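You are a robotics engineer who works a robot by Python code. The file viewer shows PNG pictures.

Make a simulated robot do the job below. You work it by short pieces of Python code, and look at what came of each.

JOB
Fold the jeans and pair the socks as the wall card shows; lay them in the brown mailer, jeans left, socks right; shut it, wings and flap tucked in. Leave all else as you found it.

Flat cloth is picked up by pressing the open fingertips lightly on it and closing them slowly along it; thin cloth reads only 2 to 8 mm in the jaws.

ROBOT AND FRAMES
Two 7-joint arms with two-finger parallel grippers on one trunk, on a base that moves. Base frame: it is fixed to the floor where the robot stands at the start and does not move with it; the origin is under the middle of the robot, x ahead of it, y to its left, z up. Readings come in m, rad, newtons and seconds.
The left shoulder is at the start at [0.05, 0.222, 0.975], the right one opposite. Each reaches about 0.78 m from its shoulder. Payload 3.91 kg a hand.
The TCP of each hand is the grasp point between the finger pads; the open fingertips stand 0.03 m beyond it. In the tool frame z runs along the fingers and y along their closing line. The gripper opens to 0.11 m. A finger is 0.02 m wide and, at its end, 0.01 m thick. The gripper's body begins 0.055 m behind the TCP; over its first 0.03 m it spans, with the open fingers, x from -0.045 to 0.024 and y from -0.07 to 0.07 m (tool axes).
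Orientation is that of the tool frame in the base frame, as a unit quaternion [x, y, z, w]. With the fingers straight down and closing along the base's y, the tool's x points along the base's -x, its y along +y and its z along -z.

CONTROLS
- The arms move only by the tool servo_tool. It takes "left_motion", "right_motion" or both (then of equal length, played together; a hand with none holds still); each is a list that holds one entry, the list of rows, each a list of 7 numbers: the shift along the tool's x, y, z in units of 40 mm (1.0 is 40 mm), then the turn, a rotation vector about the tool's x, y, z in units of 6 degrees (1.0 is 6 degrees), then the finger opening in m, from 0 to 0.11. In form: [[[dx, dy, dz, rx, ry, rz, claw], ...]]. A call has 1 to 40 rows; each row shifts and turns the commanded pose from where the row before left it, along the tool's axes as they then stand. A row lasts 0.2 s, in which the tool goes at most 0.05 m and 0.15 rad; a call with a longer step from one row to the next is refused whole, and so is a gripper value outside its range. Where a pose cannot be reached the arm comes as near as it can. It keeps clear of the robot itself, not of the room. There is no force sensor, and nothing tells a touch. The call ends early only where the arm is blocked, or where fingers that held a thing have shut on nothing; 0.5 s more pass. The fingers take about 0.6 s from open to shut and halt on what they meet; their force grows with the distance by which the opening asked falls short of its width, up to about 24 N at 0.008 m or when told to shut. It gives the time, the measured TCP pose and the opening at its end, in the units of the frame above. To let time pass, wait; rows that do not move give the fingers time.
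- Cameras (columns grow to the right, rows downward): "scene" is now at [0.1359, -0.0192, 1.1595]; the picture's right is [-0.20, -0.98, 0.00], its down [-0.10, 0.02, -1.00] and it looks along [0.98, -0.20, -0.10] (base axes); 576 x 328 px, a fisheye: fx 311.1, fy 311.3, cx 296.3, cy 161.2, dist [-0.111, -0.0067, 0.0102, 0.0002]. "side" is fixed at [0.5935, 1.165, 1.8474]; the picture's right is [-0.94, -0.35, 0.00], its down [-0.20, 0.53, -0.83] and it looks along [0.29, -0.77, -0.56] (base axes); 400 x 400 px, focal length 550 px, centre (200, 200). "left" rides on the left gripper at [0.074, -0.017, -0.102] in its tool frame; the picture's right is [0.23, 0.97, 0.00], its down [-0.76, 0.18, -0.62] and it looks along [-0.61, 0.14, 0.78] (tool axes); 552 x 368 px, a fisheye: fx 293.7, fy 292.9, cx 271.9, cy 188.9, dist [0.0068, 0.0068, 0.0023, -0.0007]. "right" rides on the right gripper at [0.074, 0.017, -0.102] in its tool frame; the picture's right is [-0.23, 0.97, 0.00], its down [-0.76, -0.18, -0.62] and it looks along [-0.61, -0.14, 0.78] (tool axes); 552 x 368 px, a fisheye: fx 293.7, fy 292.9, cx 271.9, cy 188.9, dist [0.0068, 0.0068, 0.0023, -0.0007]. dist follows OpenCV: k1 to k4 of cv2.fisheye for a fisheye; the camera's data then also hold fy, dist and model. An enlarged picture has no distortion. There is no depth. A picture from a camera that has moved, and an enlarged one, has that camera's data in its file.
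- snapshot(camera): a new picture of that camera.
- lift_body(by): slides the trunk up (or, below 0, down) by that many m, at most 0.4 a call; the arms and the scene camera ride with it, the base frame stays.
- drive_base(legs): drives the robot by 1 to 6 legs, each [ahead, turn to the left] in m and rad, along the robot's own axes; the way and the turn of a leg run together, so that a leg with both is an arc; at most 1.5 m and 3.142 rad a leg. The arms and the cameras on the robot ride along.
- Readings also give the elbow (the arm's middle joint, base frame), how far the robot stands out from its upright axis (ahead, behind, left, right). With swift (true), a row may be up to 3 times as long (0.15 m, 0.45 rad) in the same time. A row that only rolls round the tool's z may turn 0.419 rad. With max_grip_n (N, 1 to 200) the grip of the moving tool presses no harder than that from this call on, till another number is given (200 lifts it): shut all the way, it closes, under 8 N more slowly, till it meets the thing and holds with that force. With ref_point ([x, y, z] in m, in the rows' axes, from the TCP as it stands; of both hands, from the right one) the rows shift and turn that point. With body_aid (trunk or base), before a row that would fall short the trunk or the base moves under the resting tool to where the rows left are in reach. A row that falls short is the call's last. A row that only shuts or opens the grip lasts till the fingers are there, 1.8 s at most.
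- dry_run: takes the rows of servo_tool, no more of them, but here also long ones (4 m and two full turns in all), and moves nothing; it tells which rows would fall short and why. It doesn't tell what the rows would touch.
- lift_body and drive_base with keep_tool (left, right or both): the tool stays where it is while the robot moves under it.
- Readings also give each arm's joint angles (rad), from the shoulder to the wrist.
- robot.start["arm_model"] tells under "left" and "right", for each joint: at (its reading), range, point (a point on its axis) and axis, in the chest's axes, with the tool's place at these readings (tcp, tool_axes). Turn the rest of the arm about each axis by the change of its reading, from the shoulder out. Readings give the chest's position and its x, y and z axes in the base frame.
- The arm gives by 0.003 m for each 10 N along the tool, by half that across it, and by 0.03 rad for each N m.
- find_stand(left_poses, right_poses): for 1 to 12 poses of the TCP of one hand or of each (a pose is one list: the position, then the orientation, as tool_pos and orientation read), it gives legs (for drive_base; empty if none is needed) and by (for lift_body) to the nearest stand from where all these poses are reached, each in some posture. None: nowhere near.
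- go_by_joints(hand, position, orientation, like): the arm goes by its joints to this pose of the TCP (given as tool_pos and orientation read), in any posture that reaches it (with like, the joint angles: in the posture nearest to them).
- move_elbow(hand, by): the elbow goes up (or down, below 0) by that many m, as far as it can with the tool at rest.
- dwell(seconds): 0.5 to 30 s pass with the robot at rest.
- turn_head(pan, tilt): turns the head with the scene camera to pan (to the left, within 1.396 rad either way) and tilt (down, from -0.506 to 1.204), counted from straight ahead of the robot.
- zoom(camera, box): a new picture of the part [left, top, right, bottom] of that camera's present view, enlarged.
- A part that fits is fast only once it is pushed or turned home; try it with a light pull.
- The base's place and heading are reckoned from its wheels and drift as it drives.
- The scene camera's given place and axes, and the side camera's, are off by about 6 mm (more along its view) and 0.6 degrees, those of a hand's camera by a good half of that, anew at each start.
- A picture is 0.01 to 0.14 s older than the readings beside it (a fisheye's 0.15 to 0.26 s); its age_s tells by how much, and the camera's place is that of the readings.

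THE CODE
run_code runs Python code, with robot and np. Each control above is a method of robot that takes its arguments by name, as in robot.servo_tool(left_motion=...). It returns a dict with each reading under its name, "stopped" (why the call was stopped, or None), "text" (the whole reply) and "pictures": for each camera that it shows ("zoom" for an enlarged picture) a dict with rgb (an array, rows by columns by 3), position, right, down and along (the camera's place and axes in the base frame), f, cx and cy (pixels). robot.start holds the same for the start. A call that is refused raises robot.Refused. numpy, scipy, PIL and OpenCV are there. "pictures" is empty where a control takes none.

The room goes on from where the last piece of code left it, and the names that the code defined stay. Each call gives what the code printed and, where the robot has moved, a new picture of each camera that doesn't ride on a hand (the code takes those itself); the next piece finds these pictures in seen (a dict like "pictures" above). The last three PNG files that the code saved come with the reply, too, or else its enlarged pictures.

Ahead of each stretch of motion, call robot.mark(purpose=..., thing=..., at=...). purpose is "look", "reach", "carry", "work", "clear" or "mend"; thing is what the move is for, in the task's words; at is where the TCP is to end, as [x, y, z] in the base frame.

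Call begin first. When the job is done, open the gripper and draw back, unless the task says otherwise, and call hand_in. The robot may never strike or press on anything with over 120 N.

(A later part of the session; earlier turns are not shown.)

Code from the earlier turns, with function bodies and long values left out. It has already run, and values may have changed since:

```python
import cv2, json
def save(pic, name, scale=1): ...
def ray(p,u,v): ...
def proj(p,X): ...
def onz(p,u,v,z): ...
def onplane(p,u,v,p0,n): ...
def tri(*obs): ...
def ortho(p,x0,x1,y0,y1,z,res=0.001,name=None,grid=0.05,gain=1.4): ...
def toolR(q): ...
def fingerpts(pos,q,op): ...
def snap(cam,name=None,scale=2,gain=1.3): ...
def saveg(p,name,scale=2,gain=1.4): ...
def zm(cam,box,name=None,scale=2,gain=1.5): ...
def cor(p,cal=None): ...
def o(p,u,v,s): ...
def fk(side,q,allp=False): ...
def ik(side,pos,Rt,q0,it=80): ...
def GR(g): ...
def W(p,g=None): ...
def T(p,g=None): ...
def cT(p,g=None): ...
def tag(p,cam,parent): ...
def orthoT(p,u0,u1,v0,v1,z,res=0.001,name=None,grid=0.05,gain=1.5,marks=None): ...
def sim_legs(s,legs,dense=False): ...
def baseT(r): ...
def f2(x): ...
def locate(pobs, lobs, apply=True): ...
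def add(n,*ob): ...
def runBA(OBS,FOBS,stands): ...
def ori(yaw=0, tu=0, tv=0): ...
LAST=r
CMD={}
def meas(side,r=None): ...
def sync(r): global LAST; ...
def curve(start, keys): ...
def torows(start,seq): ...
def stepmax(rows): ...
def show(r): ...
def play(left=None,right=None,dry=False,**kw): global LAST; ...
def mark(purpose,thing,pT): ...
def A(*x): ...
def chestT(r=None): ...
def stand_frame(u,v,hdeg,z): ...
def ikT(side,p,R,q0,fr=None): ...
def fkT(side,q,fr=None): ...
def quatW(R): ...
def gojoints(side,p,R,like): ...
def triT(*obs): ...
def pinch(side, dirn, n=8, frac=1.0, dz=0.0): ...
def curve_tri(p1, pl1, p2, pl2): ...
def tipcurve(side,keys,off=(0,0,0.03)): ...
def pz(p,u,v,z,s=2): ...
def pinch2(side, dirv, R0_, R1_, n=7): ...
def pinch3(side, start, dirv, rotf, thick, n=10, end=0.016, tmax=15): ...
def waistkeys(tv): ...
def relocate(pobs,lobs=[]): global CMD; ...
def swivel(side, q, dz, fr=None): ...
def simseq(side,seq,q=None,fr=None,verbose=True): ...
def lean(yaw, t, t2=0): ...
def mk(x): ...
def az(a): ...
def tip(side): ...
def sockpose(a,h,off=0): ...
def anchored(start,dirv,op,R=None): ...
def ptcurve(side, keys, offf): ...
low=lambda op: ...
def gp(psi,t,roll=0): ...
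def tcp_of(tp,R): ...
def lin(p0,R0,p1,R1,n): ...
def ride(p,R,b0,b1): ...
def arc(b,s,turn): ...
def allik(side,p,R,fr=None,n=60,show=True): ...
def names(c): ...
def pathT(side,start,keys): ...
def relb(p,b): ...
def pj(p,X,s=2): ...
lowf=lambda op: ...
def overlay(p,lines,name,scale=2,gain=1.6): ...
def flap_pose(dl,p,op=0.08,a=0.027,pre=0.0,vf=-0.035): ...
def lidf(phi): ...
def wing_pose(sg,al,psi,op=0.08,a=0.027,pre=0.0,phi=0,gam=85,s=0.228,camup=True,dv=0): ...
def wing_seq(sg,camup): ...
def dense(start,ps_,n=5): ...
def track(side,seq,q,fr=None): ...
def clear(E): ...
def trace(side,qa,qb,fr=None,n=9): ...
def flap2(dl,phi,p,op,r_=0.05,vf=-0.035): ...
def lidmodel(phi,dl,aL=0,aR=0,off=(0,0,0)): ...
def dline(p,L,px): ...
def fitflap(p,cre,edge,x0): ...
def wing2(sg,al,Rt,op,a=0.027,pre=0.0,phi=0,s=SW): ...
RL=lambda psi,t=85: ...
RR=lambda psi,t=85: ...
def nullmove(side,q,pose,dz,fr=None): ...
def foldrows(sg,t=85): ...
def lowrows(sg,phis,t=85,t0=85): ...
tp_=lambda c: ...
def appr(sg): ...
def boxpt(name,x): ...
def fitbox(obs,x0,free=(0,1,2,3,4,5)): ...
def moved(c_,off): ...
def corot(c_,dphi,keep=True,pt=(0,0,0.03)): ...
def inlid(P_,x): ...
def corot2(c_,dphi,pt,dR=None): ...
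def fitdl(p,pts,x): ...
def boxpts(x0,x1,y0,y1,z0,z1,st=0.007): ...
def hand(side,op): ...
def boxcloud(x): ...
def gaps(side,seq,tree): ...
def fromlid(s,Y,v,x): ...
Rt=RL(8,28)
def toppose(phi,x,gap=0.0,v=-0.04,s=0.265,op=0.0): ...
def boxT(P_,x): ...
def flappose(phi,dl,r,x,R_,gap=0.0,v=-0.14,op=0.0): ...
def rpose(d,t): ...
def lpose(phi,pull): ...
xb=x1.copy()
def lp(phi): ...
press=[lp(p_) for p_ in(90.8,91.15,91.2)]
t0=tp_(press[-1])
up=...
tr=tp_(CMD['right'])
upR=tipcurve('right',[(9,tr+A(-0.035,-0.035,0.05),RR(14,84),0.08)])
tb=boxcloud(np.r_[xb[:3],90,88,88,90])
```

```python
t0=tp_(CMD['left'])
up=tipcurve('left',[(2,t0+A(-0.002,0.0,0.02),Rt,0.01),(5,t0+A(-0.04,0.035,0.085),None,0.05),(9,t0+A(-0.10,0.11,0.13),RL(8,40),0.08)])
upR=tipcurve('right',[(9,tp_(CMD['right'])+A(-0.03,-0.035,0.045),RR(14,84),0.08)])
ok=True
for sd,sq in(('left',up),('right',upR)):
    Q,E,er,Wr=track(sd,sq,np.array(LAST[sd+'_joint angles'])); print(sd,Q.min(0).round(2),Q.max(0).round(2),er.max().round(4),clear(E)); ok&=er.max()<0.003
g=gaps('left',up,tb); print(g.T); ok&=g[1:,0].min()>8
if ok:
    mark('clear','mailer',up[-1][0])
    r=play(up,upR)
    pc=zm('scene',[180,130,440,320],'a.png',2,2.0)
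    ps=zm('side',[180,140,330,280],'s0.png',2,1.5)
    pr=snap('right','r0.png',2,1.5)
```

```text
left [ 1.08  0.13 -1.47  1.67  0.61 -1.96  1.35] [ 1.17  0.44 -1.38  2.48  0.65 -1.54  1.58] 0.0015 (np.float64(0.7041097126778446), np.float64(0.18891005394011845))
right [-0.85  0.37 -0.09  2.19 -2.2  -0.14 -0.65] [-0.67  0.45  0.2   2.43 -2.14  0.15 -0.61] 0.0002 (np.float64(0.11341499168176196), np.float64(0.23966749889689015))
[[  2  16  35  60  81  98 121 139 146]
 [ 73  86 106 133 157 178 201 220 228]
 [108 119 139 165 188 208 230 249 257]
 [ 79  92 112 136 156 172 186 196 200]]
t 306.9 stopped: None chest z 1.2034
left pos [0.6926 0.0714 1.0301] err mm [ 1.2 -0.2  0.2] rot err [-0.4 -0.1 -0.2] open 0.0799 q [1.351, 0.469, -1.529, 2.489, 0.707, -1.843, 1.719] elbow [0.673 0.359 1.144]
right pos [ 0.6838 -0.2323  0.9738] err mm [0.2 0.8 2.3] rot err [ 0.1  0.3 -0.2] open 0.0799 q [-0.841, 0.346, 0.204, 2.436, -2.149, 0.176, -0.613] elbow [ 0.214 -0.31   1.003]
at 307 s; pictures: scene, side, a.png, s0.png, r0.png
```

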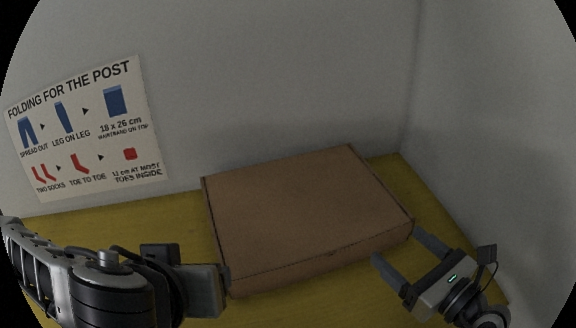

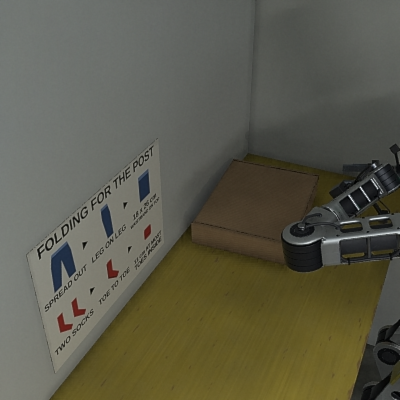

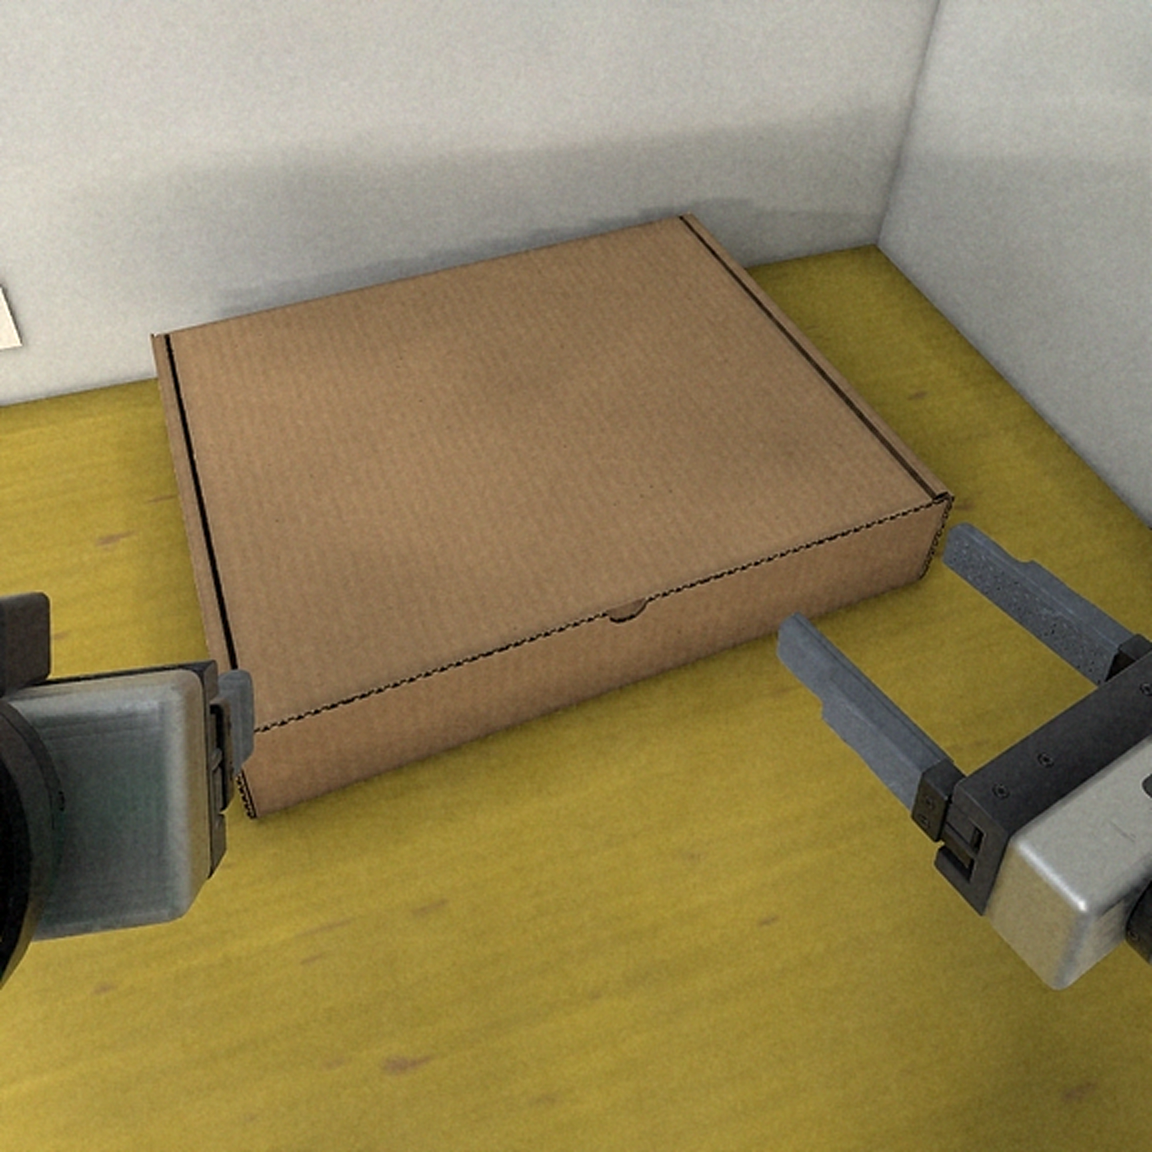

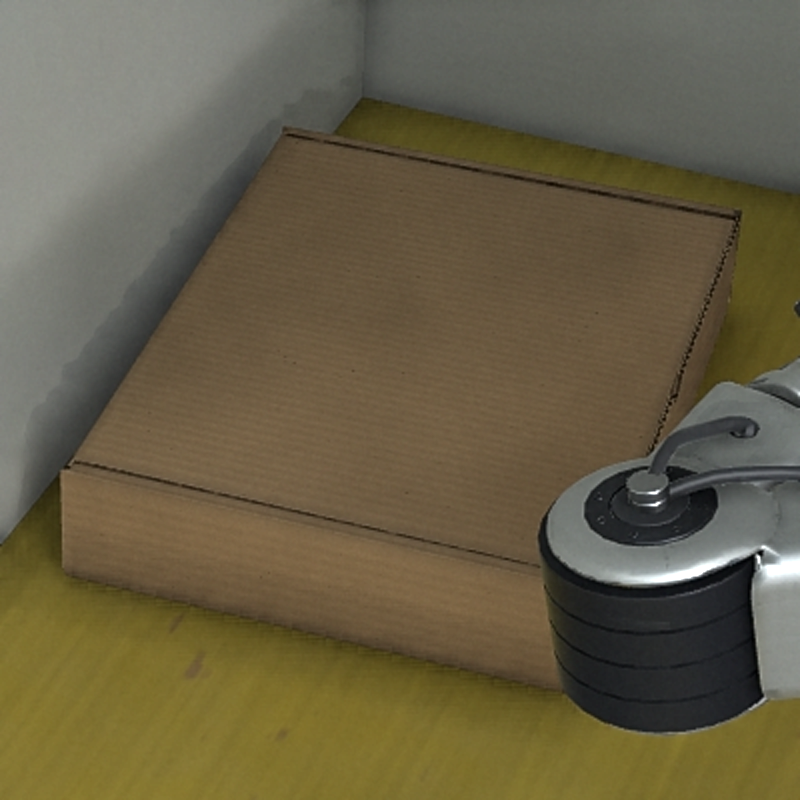

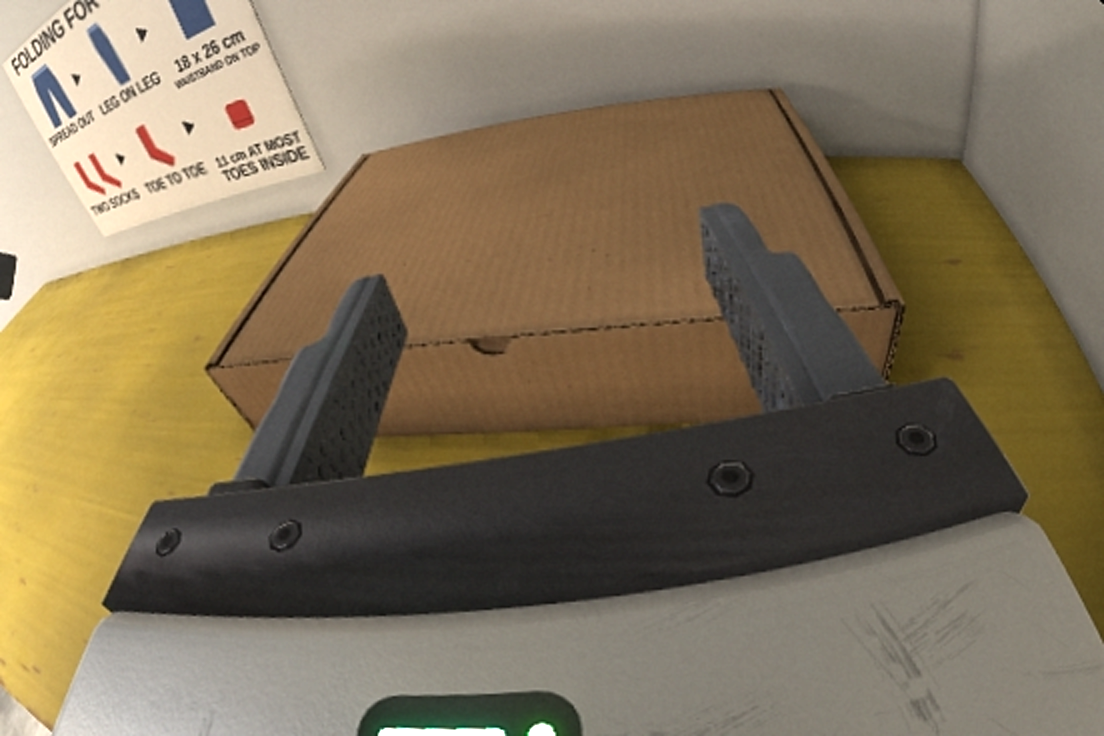

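```python
za=zm('right',[410,120,470,180],'b.png',2,2.0)
robot.dwell(seconds=3)
zb=zm('right',[410,120,470,180],'c.png',2,2.0)
ga,gb=[cv2.cvtColor(z['rgb'],cv2.COLOR_RGB2GRAY).astype('float32') for z in (za,zb)]
print('lid patch shift px',cv2.phaseCorrelate(ga[100:330,20:260],gb[100:330,20:260]))
xf=fitbox([(pc,'FLbot',254,817),(pc,'FRtop',955,498),(pc,'FRbot',923,578),(pr,'FLtop',205,369),(pr,'FRtop',905,303),(ps,'BLtop',62,470)],np.r_[xb[:3],90,88,88,90],free=(0,1,2))
print('moved cm',round(100*float(np.hypot(xf[0],xf[1])),1),'turned deg',round(float(xf[2]),1))
```

```text
lid patch shift px ((0.24213613188373984, 7.117116439179469), 0.21708012964990403)
[ 0.0123  0.0106  5.0936 90.     88.     88.     90.    ] res mm [-0.9  0.7 -0.9 -1.5  0.3 -0.8  1.7 -0.4  1.5  4.1 -0.8  1.7]
moved cm 1.6 turned deg 5.1
at 310 s; pictures: scene, side, b.png, c.png
```

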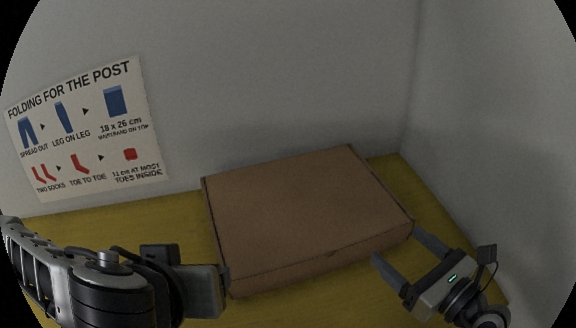

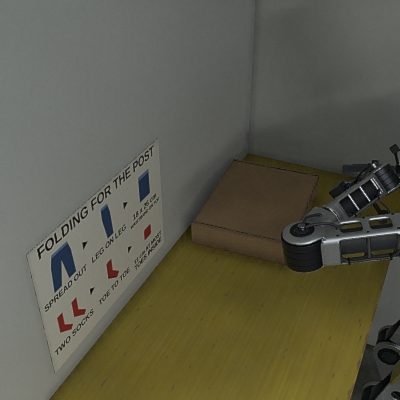

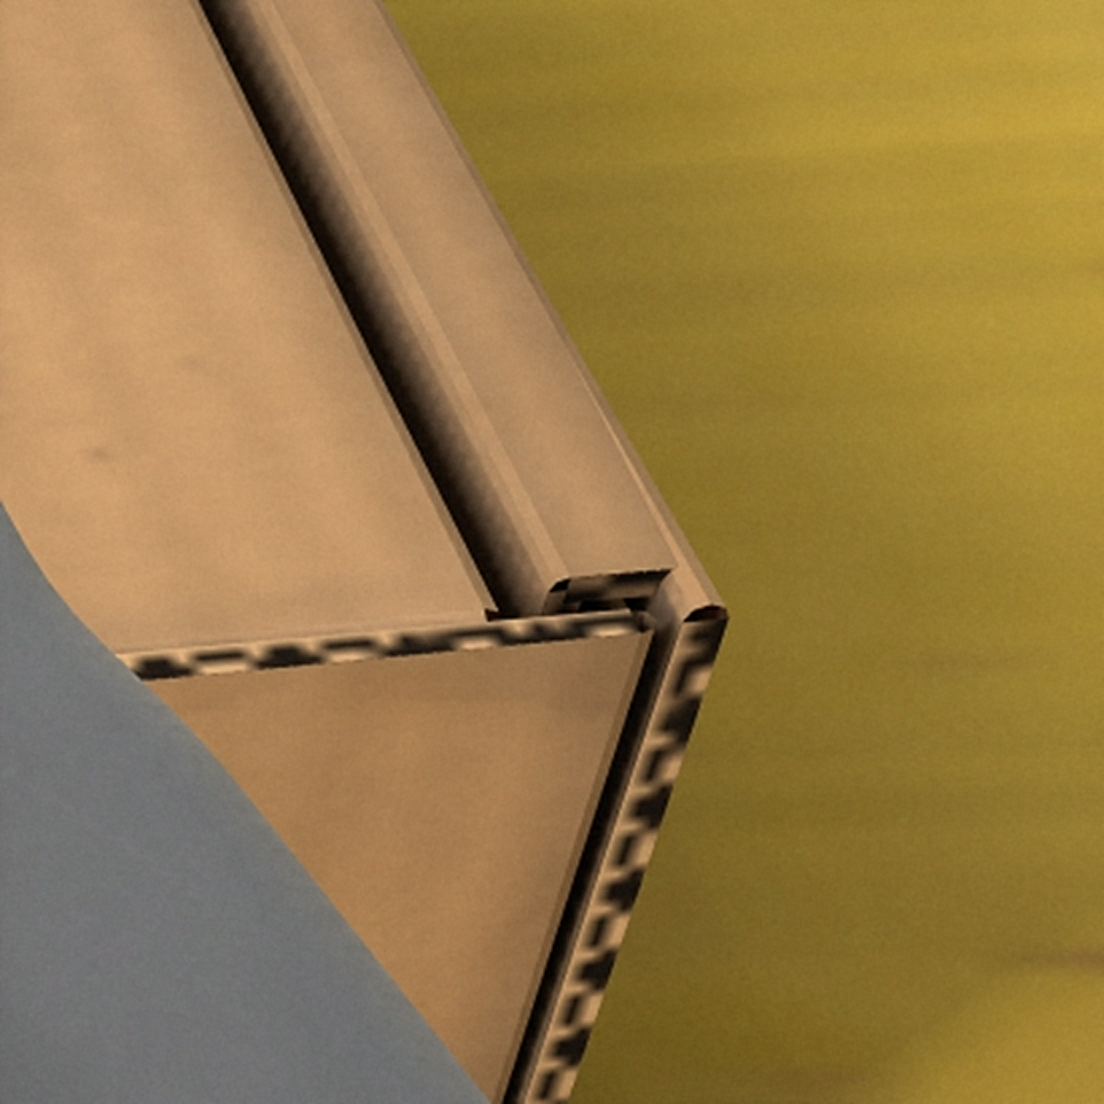

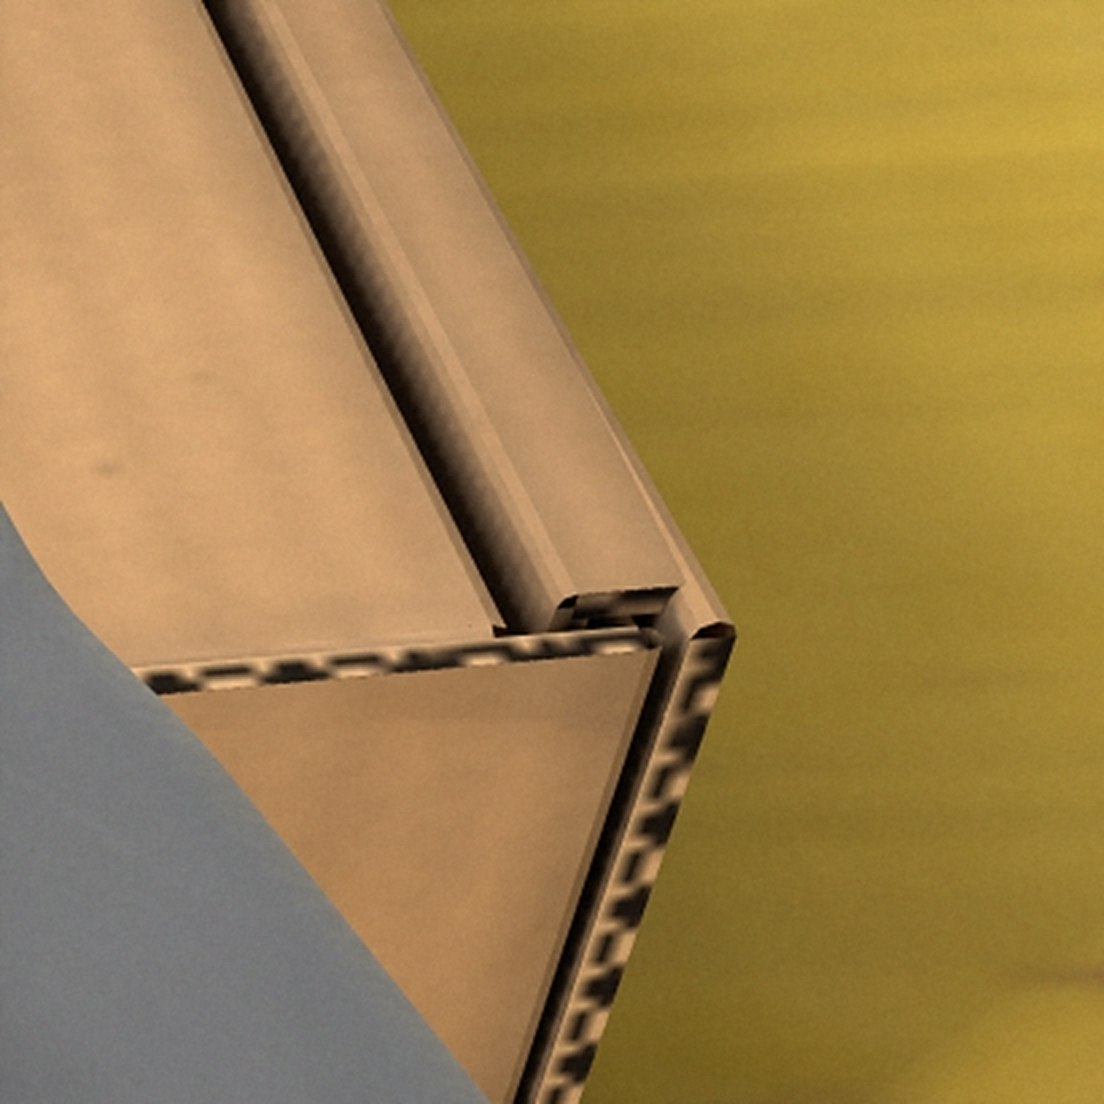

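Request:
hand_in()

```text
Handed in.
```

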